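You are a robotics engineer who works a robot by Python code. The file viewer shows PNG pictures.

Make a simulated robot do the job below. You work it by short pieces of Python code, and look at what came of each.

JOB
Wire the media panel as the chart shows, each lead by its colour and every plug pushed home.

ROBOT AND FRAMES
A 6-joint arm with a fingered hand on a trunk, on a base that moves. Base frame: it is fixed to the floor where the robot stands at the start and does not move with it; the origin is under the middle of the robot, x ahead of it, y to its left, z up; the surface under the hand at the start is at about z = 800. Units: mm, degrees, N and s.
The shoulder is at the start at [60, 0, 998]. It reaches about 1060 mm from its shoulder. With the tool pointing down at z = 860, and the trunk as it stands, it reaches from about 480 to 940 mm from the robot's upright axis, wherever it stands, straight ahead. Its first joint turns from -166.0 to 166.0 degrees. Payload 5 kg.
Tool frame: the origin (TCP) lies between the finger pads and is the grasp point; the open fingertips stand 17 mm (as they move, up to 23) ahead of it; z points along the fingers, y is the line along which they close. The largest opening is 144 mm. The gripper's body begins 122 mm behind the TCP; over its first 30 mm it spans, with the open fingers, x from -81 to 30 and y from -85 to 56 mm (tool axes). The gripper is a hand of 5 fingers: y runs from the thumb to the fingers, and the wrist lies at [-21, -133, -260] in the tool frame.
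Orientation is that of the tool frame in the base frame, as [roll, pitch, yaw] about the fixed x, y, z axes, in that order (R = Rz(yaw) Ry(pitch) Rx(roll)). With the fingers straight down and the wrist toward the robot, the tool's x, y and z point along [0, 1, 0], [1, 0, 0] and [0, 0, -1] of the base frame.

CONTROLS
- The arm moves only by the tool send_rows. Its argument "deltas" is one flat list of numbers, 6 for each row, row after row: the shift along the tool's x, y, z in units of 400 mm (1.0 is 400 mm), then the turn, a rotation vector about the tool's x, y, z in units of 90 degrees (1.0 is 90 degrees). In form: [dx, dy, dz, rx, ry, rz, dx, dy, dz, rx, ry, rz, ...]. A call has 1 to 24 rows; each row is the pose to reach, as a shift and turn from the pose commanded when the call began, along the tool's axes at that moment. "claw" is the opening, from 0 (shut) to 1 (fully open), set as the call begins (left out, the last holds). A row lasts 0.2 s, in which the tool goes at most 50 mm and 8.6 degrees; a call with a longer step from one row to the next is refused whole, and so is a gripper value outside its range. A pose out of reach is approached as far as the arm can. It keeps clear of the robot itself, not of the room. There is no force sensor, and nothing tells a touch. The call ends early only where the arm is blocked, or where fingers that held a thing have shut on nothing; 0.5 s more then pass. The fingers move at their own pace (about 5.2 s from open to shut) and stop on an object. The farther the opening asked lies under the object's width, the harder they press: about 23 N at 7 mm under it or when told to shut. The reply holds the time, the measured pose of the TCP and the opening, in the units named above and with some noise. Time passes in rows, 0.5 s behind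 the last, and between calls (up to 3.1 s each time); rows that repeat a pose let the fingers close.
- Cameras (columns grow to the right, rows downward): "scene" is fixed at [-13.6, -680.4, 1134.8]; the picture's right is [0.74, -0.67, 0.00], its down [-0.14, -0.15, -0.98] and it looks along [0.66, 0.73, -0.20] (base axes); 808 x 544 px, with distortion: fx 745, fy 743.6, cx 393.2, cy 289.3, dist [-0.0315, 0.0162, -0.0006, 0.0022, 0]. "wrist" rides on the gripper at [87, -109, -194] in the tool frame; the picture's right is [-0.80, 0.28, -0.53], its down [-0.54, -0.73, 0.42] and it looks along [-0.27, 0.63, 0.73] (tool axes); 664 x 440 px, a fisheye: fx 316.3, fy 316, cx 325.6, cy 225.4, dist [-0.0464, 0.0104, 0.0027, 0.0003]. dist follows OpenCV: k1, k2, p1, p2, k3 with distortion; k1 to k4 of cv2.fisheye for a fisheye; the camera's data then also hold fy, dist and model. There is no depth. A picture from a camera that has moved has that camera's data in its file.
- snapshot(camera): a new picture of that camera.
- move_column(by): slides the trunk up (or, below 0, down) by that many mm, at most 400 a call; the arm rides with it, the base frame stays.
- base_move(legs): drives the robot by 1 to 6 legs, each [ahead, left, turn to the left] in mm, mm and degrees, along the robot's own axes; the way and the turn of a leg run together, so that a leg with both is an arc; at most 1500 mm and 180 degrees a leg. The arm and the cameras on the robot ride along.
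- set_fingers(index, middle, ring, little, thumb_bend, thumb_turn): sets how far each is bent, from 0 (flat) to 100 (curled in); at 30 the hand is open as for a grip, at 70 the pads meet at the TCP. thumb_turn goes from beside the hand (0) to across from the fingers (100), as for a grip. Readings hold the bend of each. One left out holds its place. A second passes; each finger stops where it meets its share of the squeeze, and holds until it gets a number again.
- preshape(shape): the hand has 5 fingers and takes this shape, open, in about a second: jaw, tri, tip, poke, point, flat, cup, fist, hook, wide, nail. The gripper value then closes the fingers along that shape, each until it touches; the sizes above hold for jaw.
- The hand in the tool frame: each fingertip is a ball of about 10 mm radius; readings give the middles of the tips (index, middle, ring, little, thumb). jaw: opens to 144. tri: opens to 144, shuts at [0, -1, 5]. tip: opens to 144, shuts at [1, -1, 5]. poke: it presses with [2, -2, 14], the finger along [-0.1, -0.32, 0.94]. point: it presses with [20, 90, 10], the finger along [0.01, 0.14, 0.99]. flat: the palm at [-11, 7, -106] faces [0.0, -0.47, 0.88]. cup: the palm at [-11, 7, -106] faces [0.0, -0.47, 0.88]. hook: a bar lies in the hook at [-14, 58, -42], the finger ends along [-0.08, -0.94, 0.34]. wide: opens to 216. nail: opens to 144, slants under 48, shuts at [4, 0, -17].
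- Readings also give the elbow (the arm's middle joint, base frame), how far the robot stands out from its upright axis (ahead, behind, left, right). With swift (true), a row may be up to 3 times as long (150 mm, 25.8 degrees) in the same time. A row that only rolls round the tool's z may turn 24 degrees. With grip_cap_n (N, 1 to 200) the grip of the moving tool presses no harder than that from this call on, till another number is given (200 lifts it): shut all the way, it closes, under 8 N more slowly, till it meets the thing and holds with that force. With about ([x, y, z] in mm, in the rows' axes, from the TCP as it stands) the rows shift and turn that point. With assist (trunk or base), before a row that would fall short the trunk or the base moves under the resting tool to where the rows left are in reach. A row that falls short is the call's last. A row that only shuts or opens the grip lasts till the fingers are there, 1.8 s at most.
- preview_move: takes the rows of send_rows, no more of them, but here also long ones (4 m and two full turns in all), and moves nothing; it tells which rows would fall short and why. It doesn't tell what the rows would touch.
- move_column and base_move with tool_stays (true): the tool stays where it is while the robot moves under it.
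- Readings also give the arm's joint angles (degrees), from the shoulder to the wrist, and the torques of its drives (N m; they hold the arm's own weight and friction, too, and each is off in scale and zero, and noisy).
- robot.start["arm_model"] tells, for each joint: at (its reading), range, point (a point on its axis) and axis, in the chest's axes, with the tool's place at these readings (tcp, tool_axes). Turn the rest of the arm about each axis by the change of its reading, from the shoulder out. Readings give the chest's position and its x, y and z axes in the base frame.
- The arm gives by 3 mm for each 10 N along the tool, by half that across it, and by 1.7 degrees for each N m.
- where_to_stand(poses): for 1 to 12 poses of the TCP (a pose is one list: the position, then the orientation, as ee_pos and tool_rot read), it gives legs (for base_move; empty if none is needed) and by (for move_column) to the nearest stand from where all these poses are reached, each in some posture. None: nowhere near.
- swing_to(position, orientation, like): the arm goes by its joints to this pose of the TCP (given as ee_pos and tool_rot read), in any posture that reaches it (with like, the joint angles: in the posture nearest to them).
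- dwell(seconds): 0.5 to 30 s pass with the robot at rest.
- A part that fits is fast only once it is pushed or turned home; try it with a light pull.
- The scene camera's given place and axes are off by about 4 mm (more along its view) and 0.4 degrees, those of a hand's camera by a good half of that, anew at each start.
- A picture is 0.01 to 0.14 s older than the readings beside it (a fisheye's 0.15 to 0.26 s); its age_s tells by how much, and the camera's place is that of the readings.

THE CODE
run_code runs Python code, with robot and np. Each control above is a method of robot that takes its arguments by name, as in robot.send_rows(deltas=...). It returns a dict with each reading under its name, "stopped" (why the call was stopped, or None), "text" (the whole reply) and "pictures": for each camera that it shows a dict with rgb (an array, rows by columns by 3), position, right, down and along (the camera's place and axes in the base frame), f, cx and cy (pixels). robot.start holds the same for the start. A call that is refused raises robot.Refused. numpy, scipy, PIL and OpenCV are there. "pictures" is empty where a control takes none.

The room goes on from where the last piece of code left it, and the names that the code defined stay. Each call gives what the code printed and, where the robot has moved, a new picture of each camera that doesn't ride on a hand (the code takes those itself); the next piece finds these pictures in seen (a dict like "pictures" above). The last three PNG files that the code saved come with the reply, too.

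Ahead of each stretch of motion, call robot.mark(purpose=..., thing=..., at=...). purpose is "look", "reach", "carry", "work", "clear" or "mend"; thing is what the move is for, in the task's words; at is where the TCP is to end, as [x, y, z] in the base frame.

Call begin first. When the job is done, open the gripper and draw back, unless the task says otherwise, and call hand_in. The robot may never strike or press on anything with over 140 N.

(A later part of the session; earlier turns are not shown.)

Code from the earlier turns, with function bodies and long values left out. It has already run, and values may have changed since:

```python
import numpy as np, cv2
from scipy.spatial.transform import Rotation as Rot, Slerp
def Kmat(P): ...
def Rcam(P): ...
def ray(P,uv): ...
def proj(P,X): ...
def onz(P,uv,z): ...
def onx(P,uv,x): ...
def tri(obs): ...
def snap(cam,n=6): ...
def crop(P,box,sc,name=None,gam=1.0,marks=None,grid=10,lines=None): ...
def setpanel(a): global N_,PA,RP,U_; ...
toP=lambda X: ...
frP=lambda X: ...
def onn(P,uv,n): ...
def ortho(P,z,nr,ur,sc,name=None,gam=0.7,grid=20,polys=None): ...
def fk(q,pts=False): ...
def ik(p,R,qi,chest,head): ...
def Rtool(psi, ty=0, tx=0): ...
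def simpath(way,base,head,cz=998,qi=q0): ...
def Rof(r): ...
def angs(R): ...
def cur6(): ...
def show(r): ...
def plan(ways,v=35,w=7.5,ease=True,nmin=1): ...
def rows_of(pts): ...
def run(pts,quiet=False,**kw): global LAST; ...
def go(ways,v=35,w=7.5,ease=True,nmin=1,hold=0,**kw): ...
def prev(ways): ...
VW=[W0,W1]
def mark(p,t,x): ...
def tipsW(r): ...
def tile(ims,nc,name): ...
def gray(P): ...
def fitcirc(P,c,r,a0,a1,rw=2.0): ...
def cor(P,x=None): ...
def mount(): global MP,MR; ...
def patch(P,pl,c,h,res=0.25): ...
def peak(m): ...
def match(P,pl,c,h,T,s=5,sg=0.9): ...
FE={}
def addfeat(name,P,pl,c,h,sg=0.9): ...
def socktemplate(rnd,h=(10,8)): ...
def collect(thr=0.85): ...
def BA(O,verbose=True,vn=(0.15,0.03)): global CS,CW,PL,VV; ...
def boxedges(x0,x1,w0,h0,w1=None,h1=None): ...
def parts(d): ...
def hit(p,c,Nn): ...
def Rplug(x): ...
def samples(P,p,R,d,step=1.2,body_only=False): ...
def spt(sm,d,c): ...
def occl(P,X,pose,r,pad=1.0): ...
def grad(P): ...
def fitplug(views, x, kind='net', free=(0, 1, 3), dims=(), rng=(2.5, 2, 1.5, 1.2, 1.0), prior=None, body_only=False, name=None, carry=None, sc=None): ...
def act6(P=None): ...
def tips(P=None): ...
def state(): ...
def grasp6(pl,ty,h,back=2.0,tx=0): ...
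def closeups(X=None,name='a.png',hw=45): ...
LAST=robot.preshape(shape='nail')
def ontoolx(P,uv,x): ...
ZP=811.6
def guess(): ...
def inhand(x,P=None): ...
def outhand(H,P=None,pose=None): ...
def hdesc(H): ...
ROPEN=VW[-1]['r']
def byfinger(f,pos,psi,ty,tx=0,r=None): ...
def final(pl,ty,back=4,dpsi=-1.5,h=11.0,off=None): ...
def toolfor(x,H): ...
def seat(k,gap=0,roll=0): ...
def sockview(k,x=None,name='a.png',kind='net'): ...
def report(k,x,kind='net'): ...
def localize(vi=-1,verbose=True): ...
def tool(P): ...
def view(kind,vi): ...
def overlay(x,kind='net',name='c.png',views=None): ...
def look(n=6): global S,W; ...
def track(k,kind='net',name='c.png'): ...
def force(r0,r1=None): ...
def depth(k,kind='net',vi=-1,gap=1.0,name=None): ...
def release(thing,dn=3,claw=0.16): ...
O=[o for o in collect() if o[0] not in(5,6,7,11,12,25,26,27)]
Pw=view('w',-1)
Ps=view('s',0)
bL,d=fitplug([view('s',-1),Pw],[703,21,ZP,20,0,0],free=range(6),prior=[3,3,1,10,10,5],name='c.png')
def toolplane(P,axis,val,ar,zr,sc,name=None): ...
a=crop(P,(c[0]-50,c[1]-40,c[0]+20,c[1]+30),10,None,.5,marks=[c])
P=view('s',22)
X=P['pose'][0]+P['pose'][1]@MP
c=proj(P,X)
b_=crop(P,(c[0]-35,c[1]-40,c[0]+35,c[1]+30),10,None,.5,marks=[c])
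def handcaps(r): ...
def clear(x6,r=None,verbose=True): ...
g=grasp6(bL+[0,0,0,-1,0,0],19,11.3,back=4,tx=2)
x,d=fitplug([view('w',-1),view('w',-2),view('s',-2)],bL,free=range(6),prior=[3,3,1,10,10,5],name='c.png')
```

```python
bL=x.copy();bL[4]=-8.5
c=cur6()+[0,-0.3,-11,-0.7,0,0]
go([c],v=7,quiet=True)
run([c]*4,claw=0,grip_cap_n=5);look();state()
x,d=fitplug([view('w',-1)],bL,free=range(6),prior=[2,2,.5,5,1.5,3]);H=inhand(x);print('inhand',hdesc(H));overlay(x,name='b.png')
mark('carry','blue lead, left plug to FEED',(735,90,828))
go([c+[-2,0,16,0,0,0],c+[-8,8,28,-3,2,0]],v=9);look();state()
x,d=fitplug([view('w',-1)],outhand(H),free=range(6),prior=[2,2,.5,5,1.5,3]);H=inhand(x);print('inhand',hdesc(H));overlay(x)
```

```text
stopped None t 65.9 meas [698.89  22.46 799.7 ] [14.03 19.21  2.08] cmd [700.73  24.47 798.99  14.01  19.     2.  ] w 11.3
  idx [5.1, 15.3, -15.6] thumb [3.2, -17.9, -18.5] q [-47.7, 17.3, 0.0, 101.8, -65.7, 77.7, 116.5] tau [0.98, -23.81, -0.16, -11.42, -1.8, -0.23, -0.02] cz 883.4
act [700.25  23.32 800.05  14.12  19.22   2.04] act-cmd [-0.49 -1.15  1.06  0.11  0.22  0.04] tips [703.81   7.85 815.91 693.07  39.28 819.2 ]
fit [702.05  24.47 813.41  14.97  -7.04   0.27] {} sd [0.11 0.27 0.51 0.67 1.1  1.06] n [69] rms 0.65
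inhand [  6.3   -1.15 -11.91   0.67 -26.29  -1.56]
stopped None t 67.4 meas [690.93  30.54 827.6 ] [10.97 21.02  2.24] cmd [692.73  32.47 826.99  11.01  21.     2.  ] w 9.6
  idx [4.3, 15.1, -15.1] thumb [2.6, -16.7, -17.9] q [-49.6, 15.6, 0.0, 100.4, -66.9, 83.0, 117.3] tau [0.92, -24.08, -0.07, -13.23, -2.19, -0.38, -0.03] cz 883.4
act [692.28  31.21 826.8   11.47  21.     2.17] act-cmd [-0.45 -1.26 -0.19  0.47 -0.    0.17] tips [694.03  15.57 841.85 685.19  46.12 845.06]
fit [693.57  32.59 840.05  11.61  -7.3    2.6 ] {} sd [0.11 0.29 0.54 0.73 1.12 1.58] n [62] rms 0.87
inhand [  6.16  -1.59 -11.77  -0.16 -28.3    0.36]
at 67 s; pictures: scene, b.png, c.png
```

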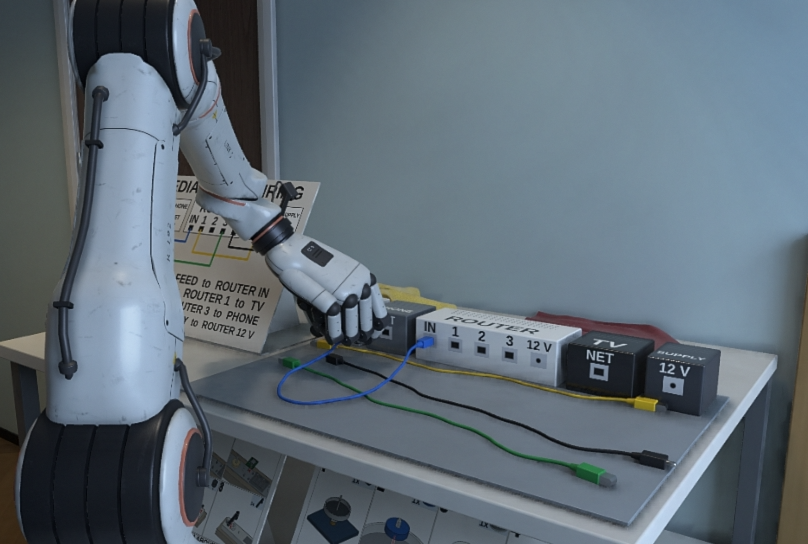

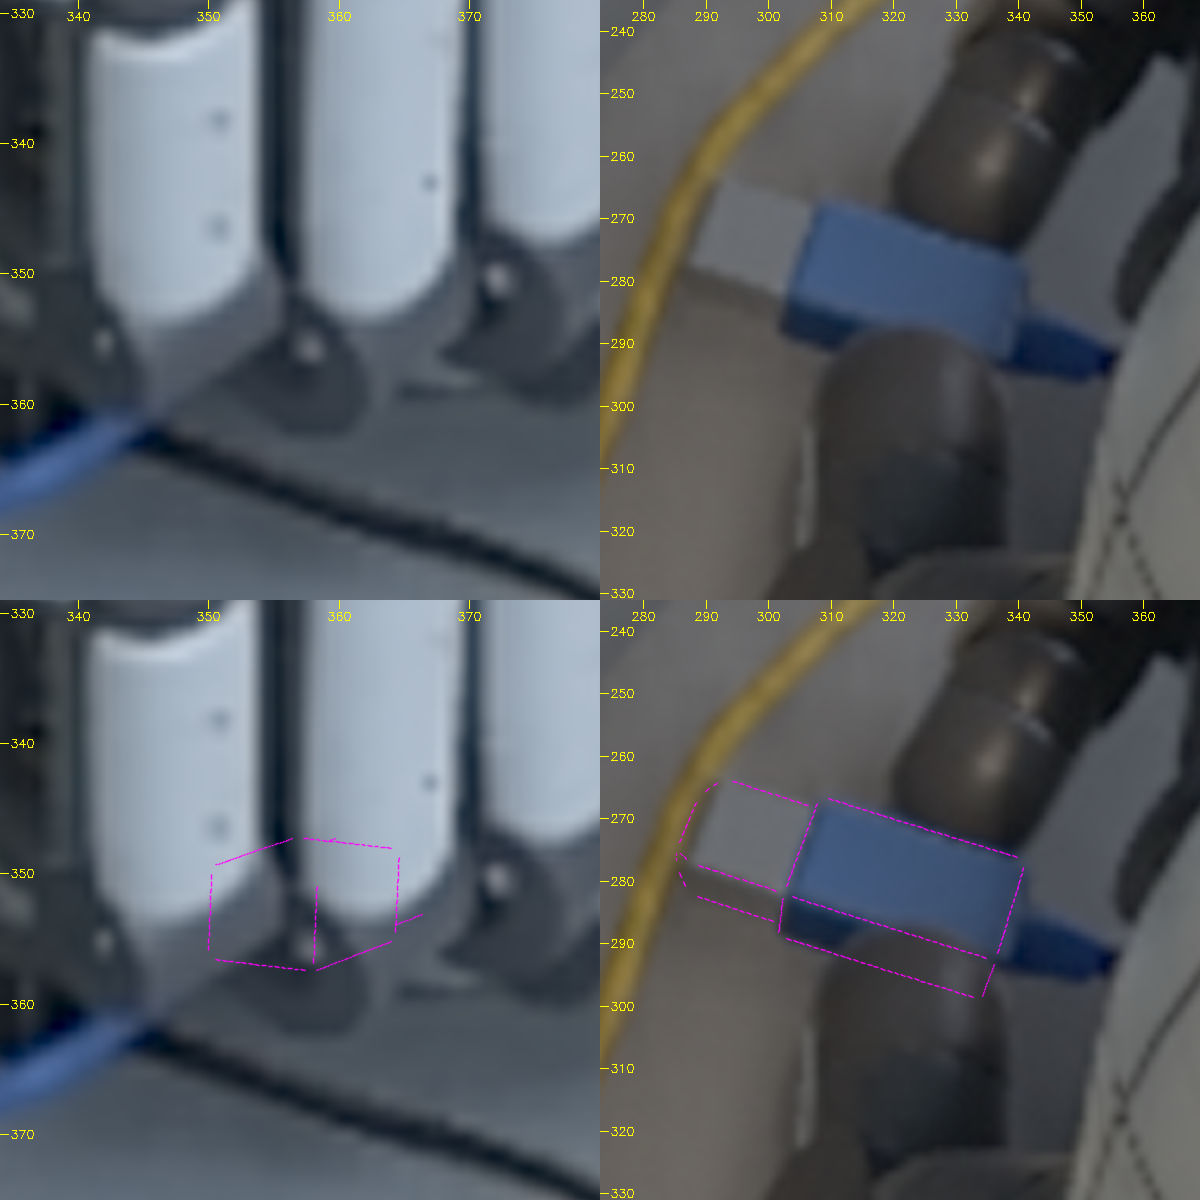

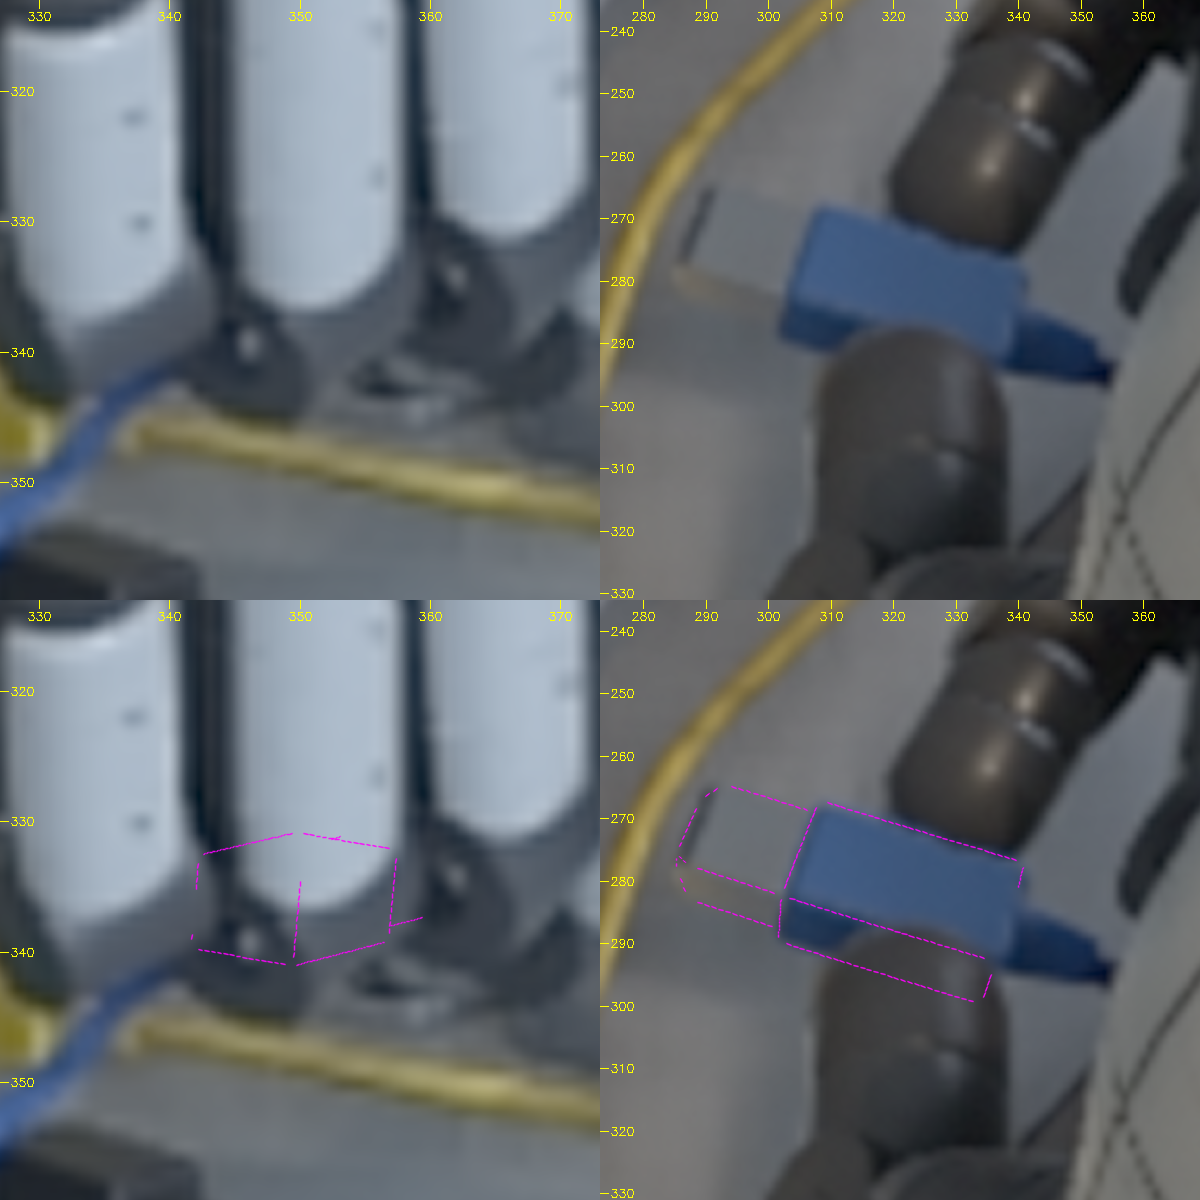

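```python
def mkH(v): return np.array(v[:3],float),np.diag([1,-1,-1.])@Rot.from_euler('ZYX',[v[3],-v[4],v[5]],degrees=True).as_matrix()
H=mkH([6.2,-1.5,-11.8,0.3,-27.3,0])
pre=toolfor(seat('FEED',13.6+12,roll=2.5),H);print(pre);clear(pre,VW[-1]['r']);clear(pre+[26,0,0,0,0,0],VW[-1]['r'])
go([pre+[-10,-25,1,2,-1,0],pre+[0,-0.5,0,0,0,0]],v=18,claw=0,grip_cap_n=16);look();state();x,e=track('FEED');clear(act6(),LAST)
crop(VW[-1],(150,120,550,440),3.5,'a.png',0.55,grid=20);sockview('FEED',name='b.png')
```

```text
[708.4   90.45 826.34  -0.12  27.29   2.64]
clear boxes (30.6, 1) chart [(5.0, 5), (12.7, 6), (29.4, 4), (31.9, 3)]
clear boxes (4.6, 1) chart [(2.8, 6), (8.2, 5), (30.7, 15), (33.8, 14)]
stopped None t 68.8 meas [705.55  88.25 825.3 ] [-0.11 27.43  2.66] cmd [708.4   89.95 826.34  -0.12  27.29   2.64] w 8.9
  idx [5.8, 13.1, -16.8] thumb [2.5, -16.3, -18.0] q [-55.1, 25.5, 0.0, 88.5, -71.0, 94.2, 128.1] tau [0.29, -28.32, -0.11, -12.46, -2.23, -0.4, 0.03] cz 884.5
act [706.68  88.24 826.18   0.03  27.53   2.81] act-cmd [-1.72 -1.71 -0.17  0.15  0.24  0.18] tips [704.06  74.29 843.09 700.56 103.68 844.07]
fit [706.76  88.55 839.65   3.35   0.32   3.19] {} sd [0.12 0.23 0.32 0.78 0.68 0.87] n [53] rms 0.96
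inhand [  6.29  -0.98 -11.88   3.75 -27.32   2.11]
plug [706.76  88.55 839.65   3.35   0.32   3.19] tip - socket [-13.89  -1.27   0.07] centre - seat [-27.34  -2.78  -0.08]
clear boxes (31.7, 1) chart [(8.0, 5), (15.7, 6), (30.1, 4), (32.6, 3)]
at 69 s; pictures: scene, c.png, a.png, b.png
```

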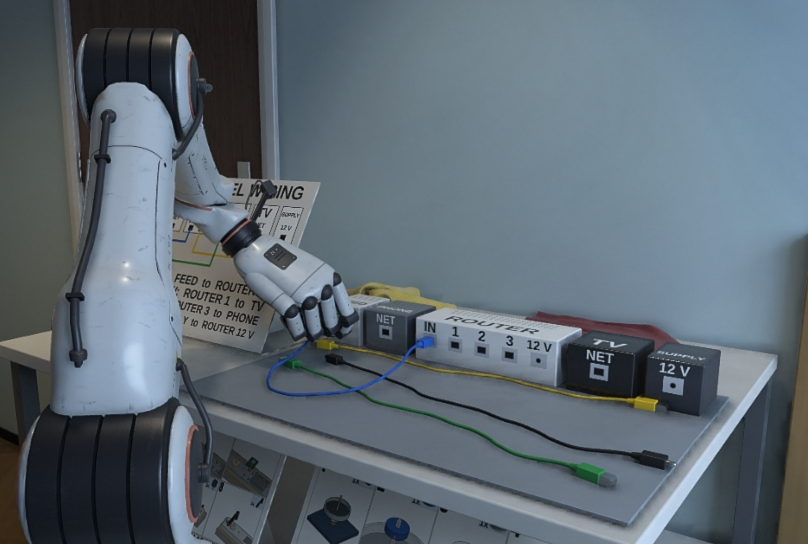

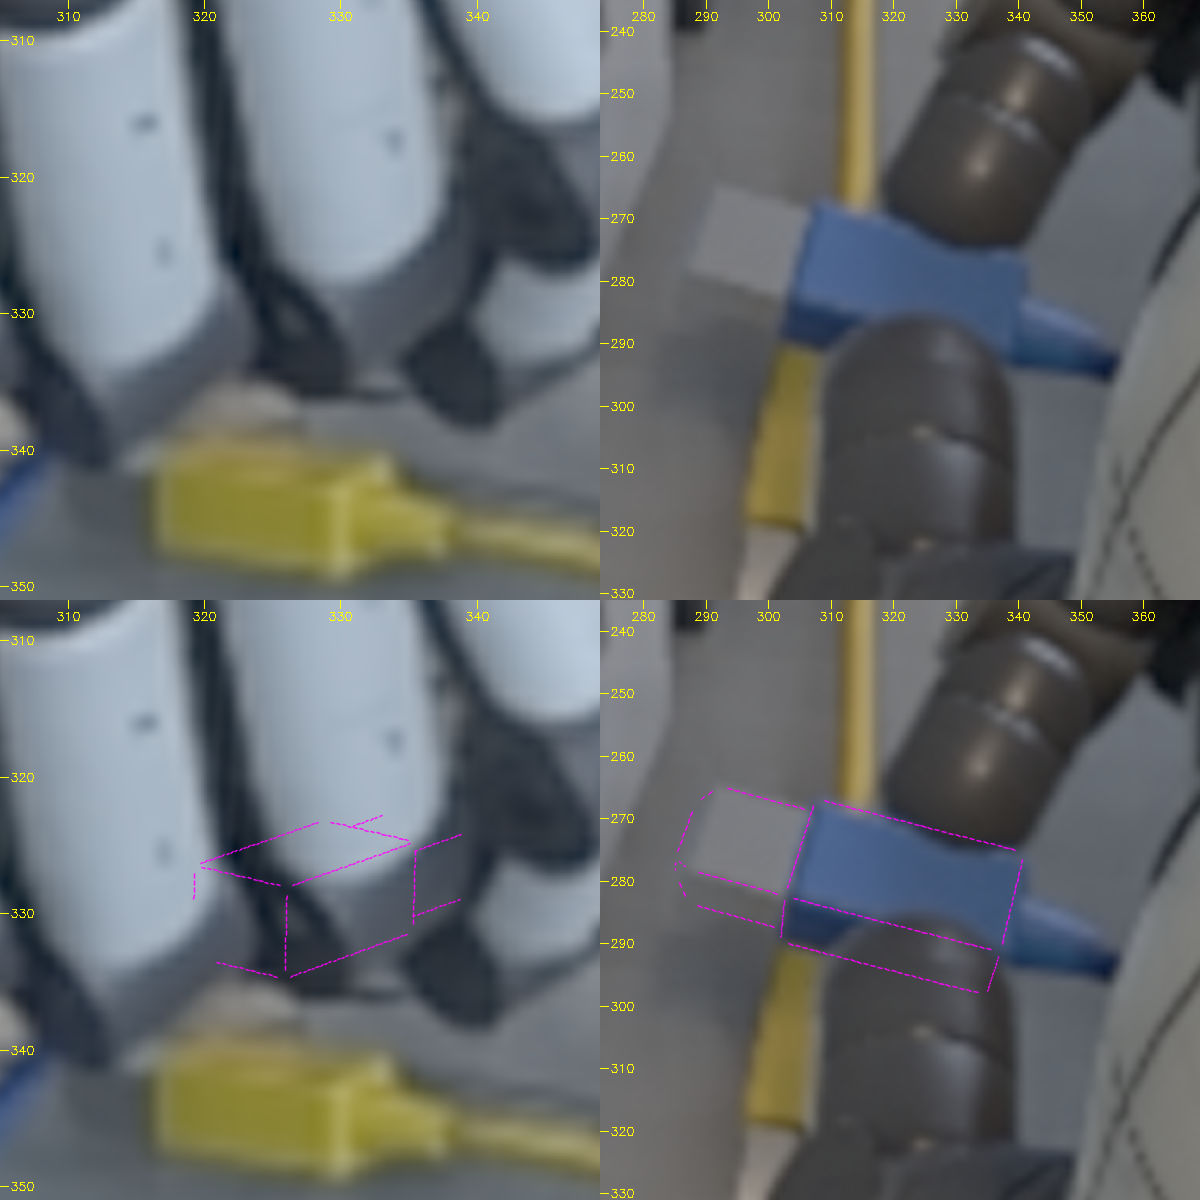

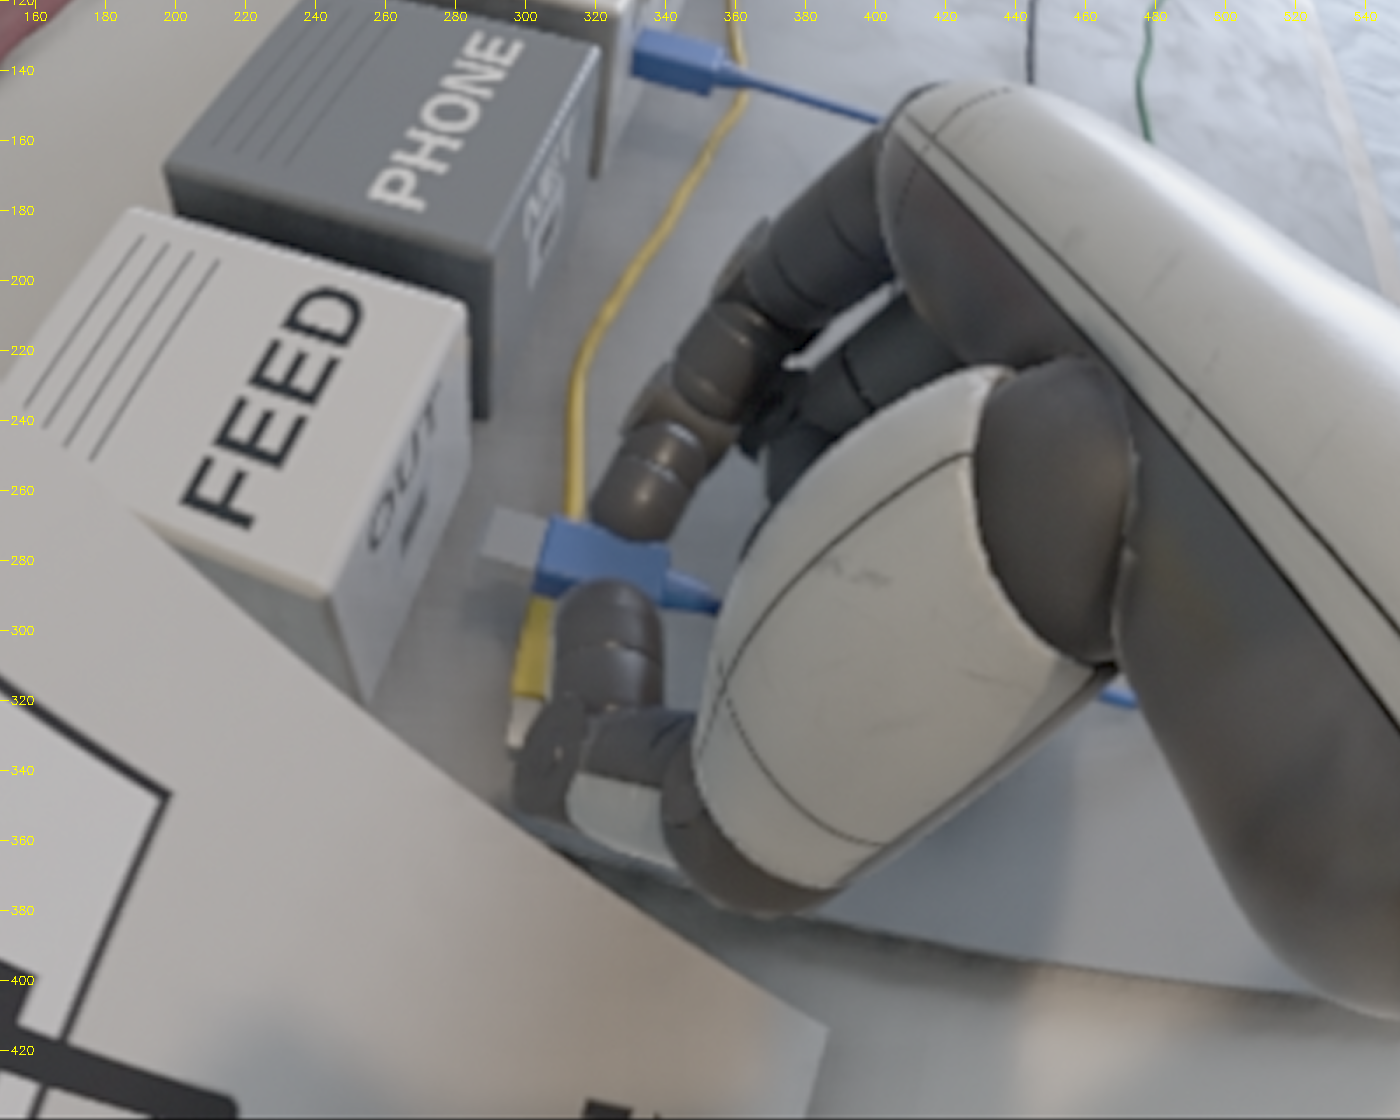

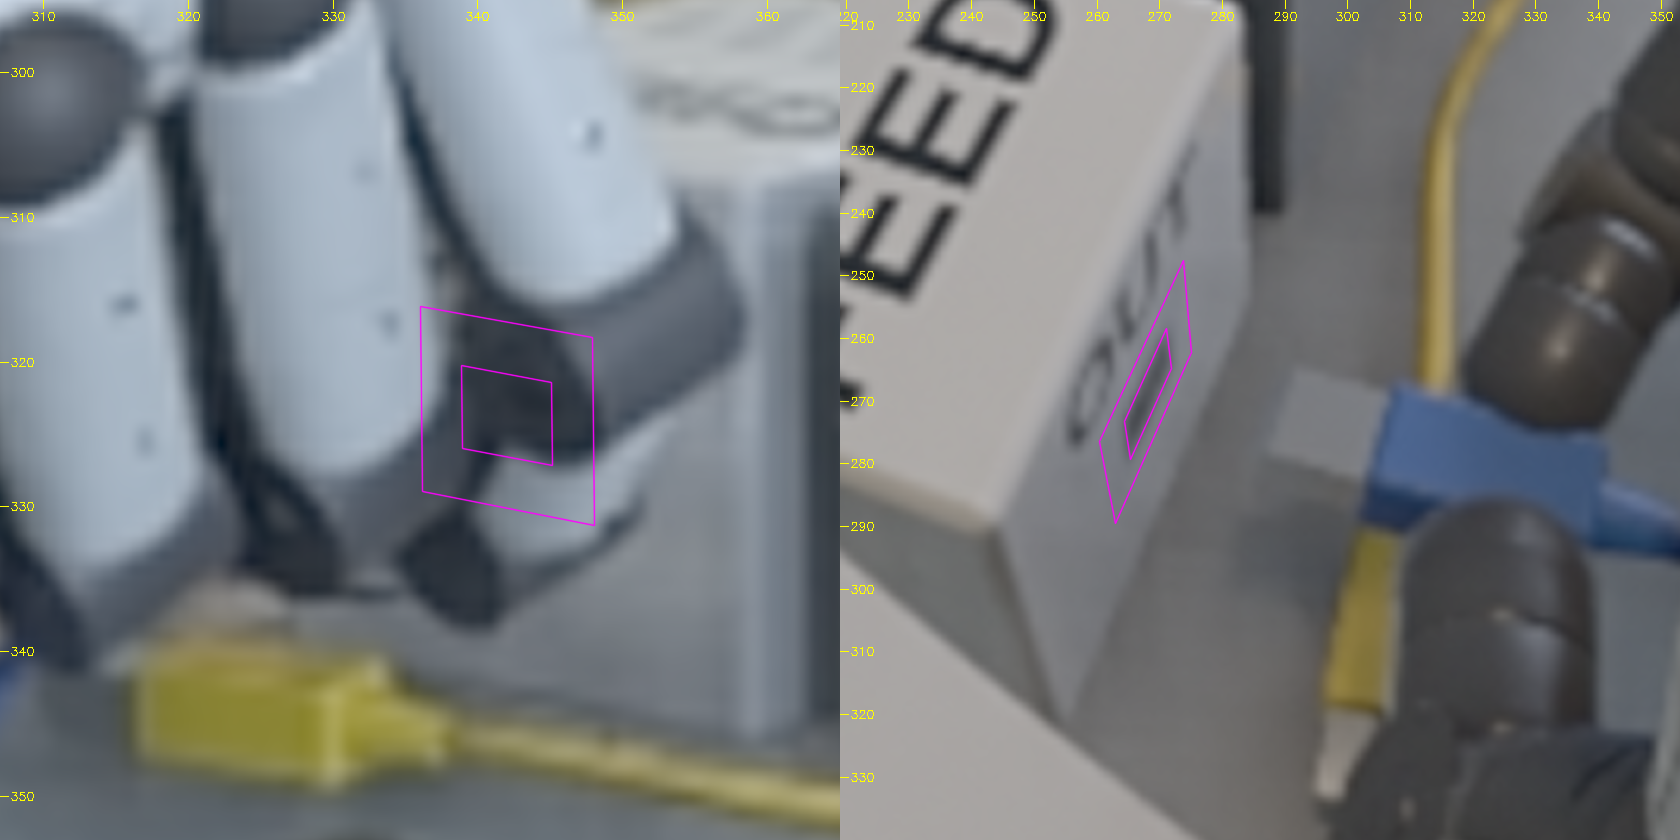

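```python
H=mkH([6.1,-1.1,-11.8,2.8,-27.3,1.5])
mark('work','blue lead, plug into FEED OUT',cur6()+[29,2,0,0,0,0])
go([cur6()+[13.5,2.0,0,-1.5,0,-0.3]],v=8);look();state();x,e=track('FEED');R0=LAST;sockview('FEED',name='b.png')
```

```text
stopped None t 70.0 meas [721.51  89.17 827.4 ] [-1.43 27.52  2.22] cmd [721.9   91.95 826.34  -1.62  27.29   2.34] w 8.3
  idx [3.6, 13.5, -15.4] thumb [3.3, -17.0, -17.9] q [-54.5, 28.4, 0.0, 84.3, -72.0, 96.5, 126.6] tau [0.01, -29.15, -0.25, -12.44, -2.24, -0.41, 0.04] cz 884.5
act [719.55  89.45 826.34  -1.41  27.33   2.27] act-cmd [-2.35 -2.5  -0.    0.21  0.04 -0.07] tips [715.33  75.45 841.13 714.67 105.87 844.42]
fit [719.88  90.18 839.74   0.76   0.39   2.64] {} sd [0.09 0.22 0.32 0.61 0.71 0.81] n [51] rms 0.74
inhand [  6.41  -1.27 -11.73   2.46 -27.     1.5 ]
plug [719.88  90.18 839.74   0.76   0.39   2.64] tip - socket [-0.72 -0.81  0.19] centre - seat [-14.22  -1.15   0.02]
at 70 s; pictures: scene, c.png, b.png
```

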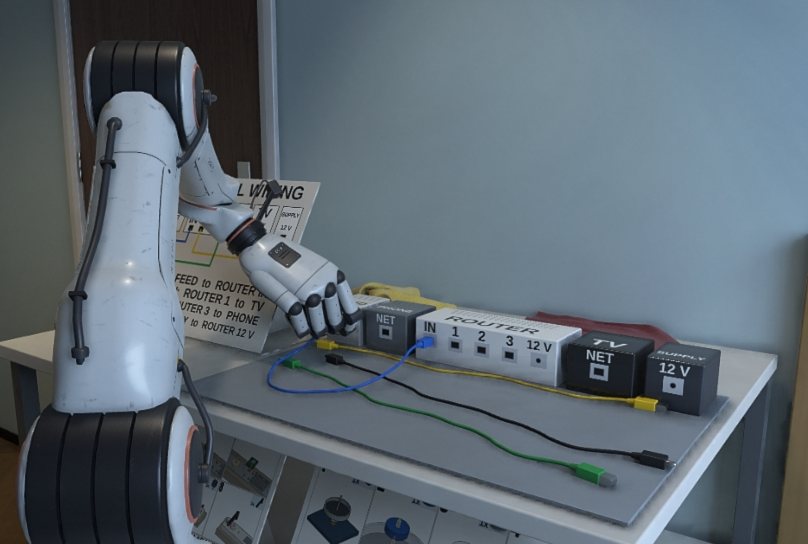

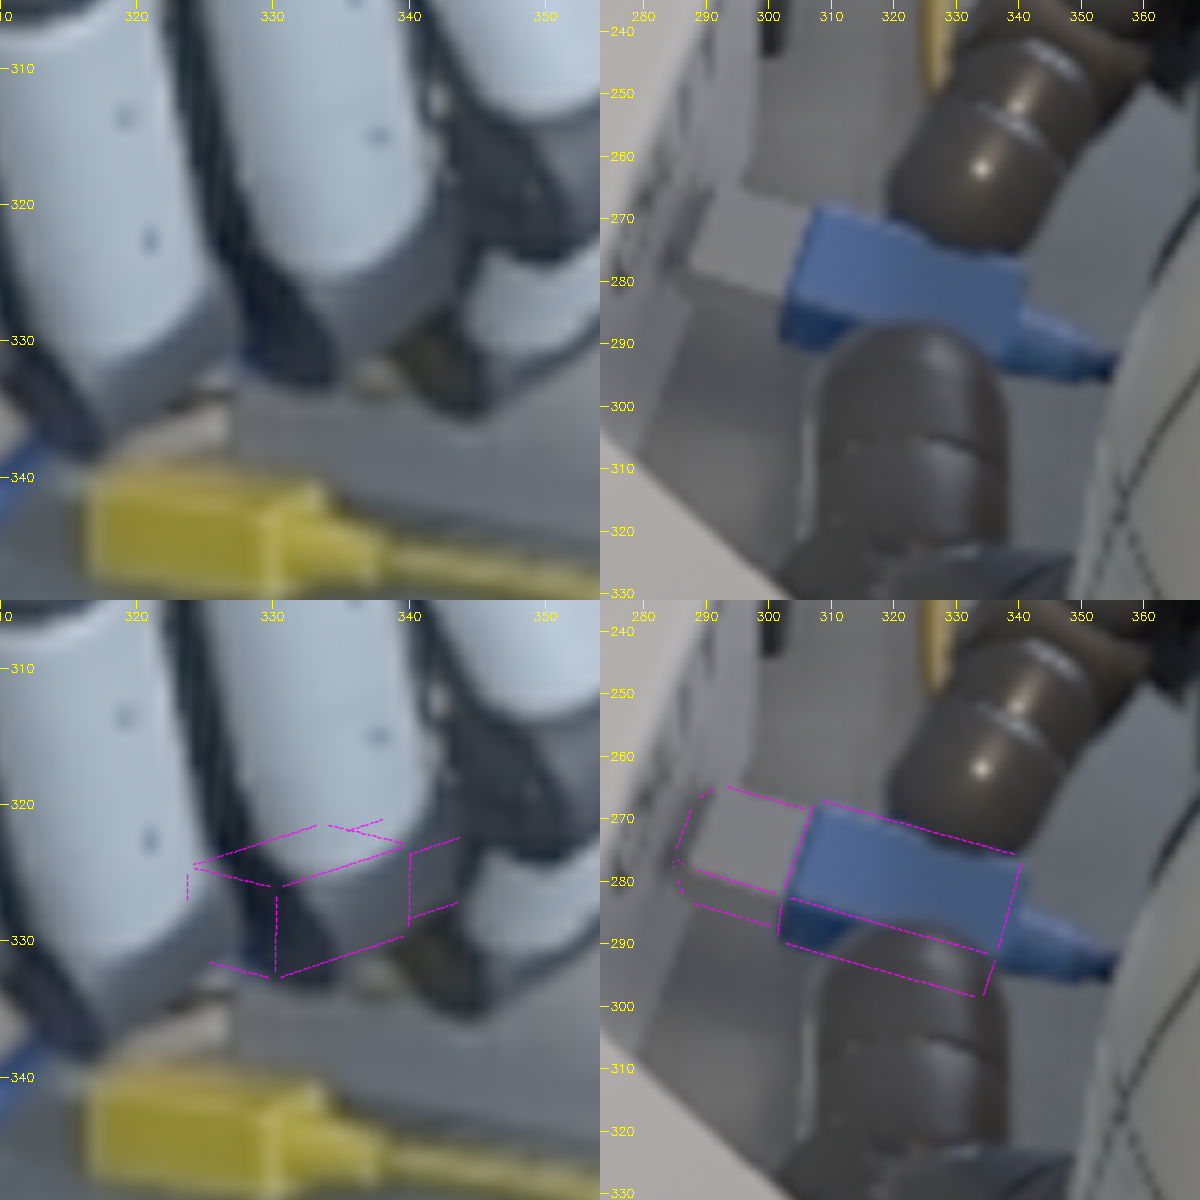

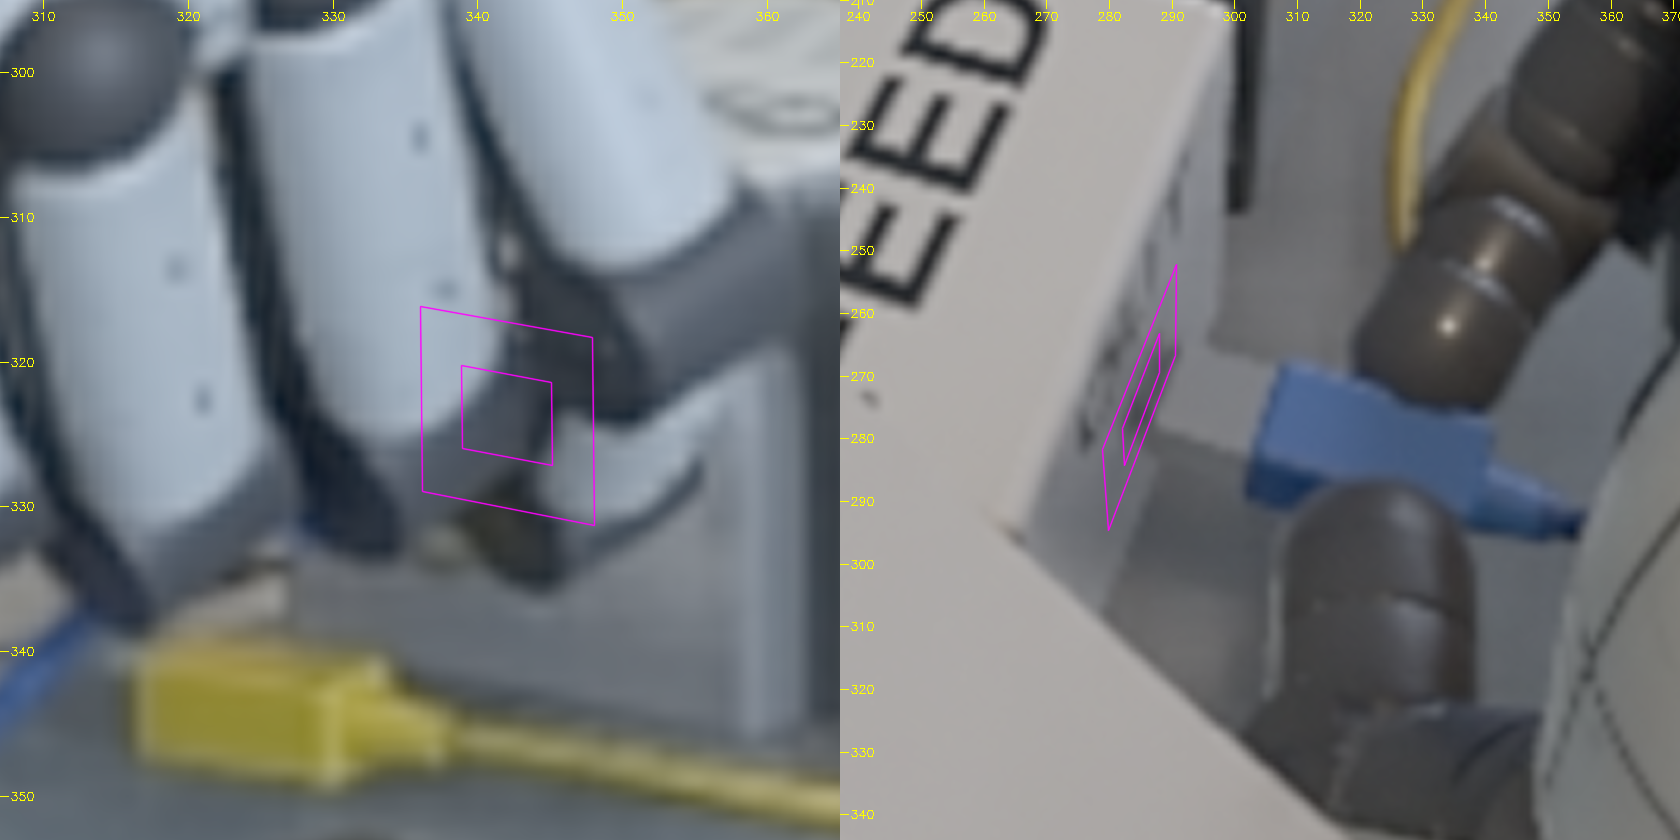

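```python
c=cur6();run([c+[1.5,0.7,0,0,0,0],c+[4,0.9,0,0,0,0],c+[7,1,0,0,0,0],c+[9,1,0,0,0,0]]);look();state();x,e=track('FEED');force(R0)
```

```text
stopped None t 71.3 meas [728.85  89.52 827.8 ] [-1.48 27.62  2.3 ] cmd [730.9   92.95 826.34  -1.62  27.29   2.34] w 8.7
  idx [3.6, 13.5, -15.4] thumb [2.6, -16.1, -19.4] q [-54.1, 29.5, 0.0, 82.6, -72.1, 96.8, 125.9] tau [0.31, -29.28, -0.09, -14.53, -2.99, -1.54, 0.09] cz 884.5
act [728.54  91.32 827.24  -1.52  27.6    2.4 ] act-cmd [-2.36 -1.63  0.89  0.1   0.31  0.06] tips [724.22  77.3  841.97 722.26 106.81 846.29]
fit [728.26  91.65 840.61   0.64   0.09   2.4 ] {} sd [0.11 0.21 0.3  0.71 0.76 0.81] n [49] rms 0.86
inhand [  5.93  -0.88 -11.97   2.43 -27.58   1.12]
plug [728.26  91.65 840.61   0.64   0.09   2.4 ] tip - socket [7.66 0.6  0.93] centre - seat [-5.84  0.31  0.88]
force on world (n,u,z) [4.66 1.84 0.29]
at 71 s; pictures: scene, c.png
```

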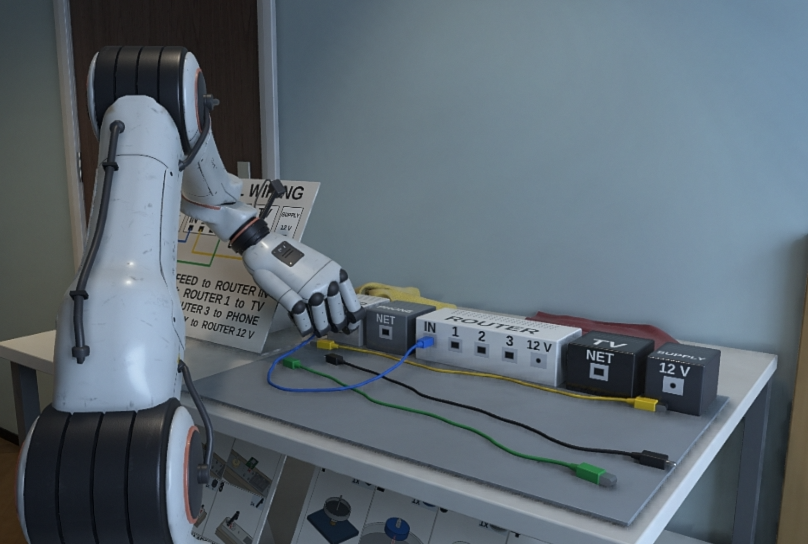

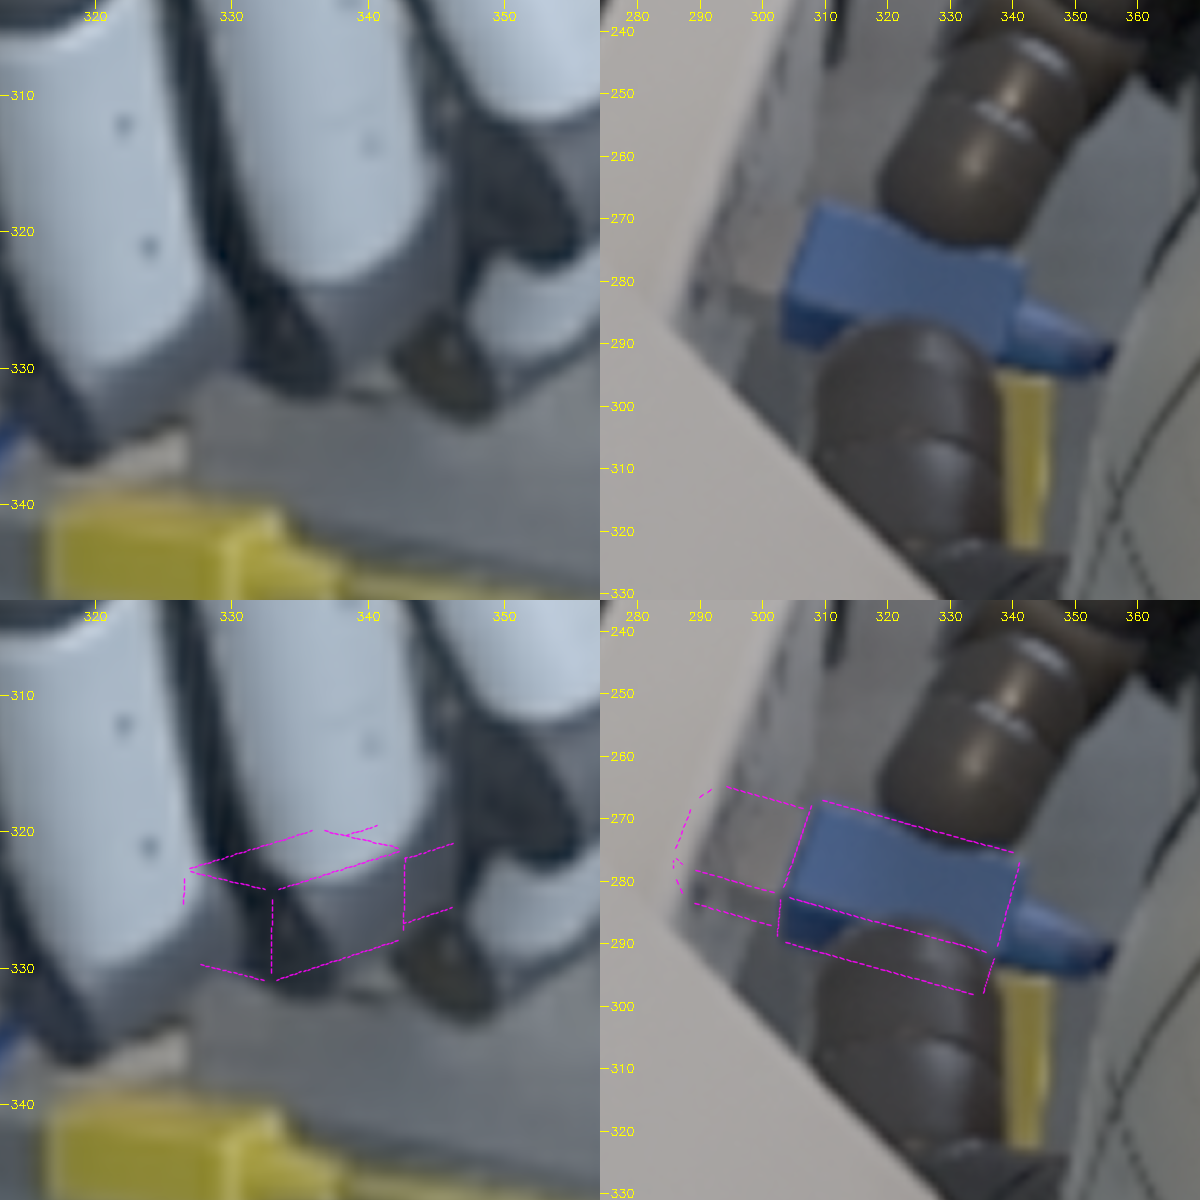

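```python
localize(-1)
go([cur6()+[12.5,-0.3,-0.3,0,0,0]],v=4,claw=0,grip_cap_n=20);look();localize(-1);state();force(R0);depth('FEED',name='c.png',gap=0.5)
```

```text
loc ['ED', 'PH', 'NE', 'R'] [-0.15  0.71  0.23  0.07  0.02  0.02] res 0.06
stopped None t 72.6 meas [736.96  91.03 827.6 ] [-1.64 27.63  2.39] cmd [743.4   92.65 826.04  -1.62  27.29   2.34] w 9.6
  idx [3.6, 13.5, -15.4] thumb [1.0, -15.2, -19.2] q [-53.5, 30.7, 0.0, 80.9, -72.2, 96.9, 125.3] tau [3.1, -30.13, -0.27, -16.85, -4.71, -3.86, 0.34] cz 882.6
loc ['PH', 'NE', 'R', 'OU', 'TE', 'R2'] [-0.19 -0.17  0.07  0.01  0.01 -0.01] res 0.04
act [737.13  90.42 825.77  -1.64  27.7    2.31] act-cmd [-6.26 -2.22 -0.27 -0.03  0.41 -0.03] tips [732.76  76.44 840.53 729.51 105.13 843.84]
force on world (n,u,z) [15.85  2.82 -0.8 ]
fit [733.41  90.49 839.73   0.15   0.     0.  ] {} sd [0.11 0.14] n [25] rms 0.82
FEED gap 0.69
at 73 s; pictures: scene, c.png
```

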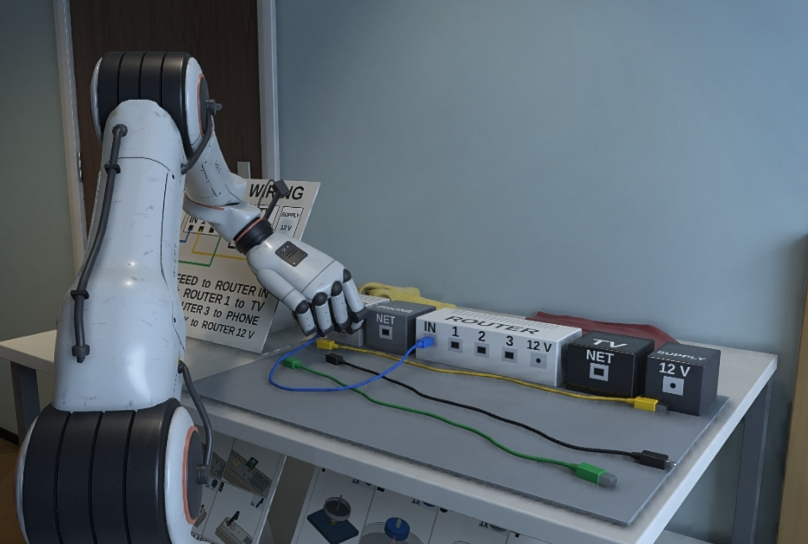

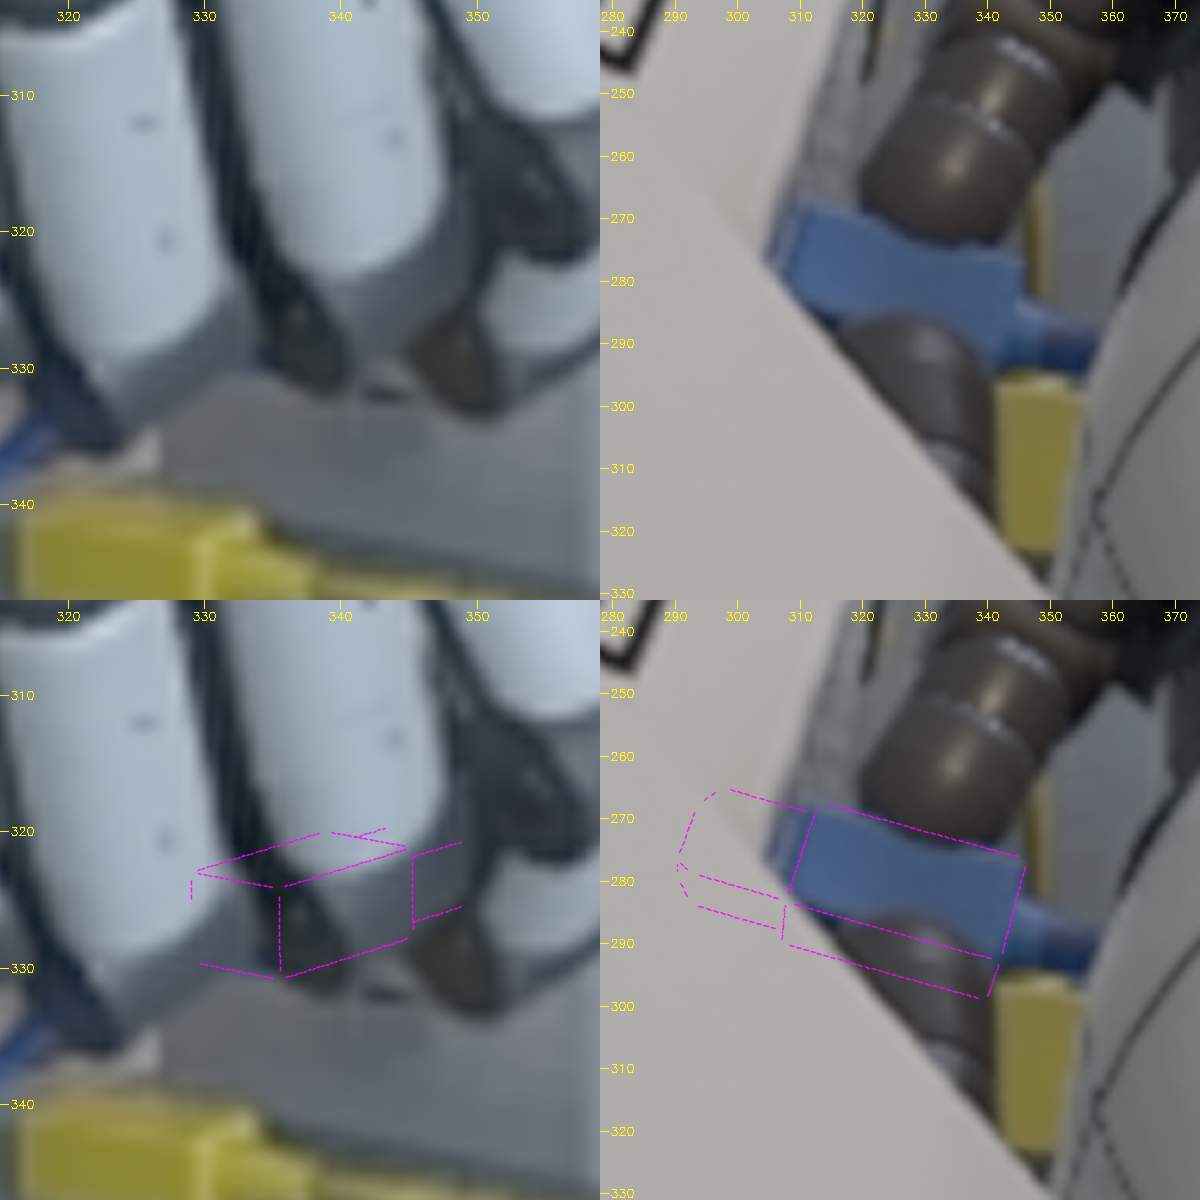

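```python
go([cur6()+[-11.5,0,0,0,0,0]],v=6);look();state();force(R0);depth('FEED',name='c.png',gap=0.5)
```

```text
stopped None t 73.9 meas [733.18  91.03 825.3 ] [-1.33 27.52  2.22] cmd [731.9   92.65 826.04  -1.62  27.29   2.34] w 8.7
  idx [5.8, 12.9, -16.0] thumb [3.7, -15.8, -17.5] q [-53.8, 29.8, 0.0, 82.2, -72.2, 96.5, 125.6] tau [-1.09, -30.25, 0.14, -11.46, -1.54, 0.62, -0.13] cz 883.3
act [734.64  90.23 825.96  -1.27  27.51   2.24] act-cmd [ 2.74 -2.42 -0.08  0.35  0.22 -0.1 ] tips [732.09  76.73 842.31 730.17 105.44 843.79]
force on world (n,u,z) [-5.48 -0.53  1.63]
fit [734.43  90.52 839.73   0.15   0.     0.  ] {} sd [0.1  0.15] n [29] rms 1.18
FEED gap -0.33
at 74 s; pictures: scene, c.png
```

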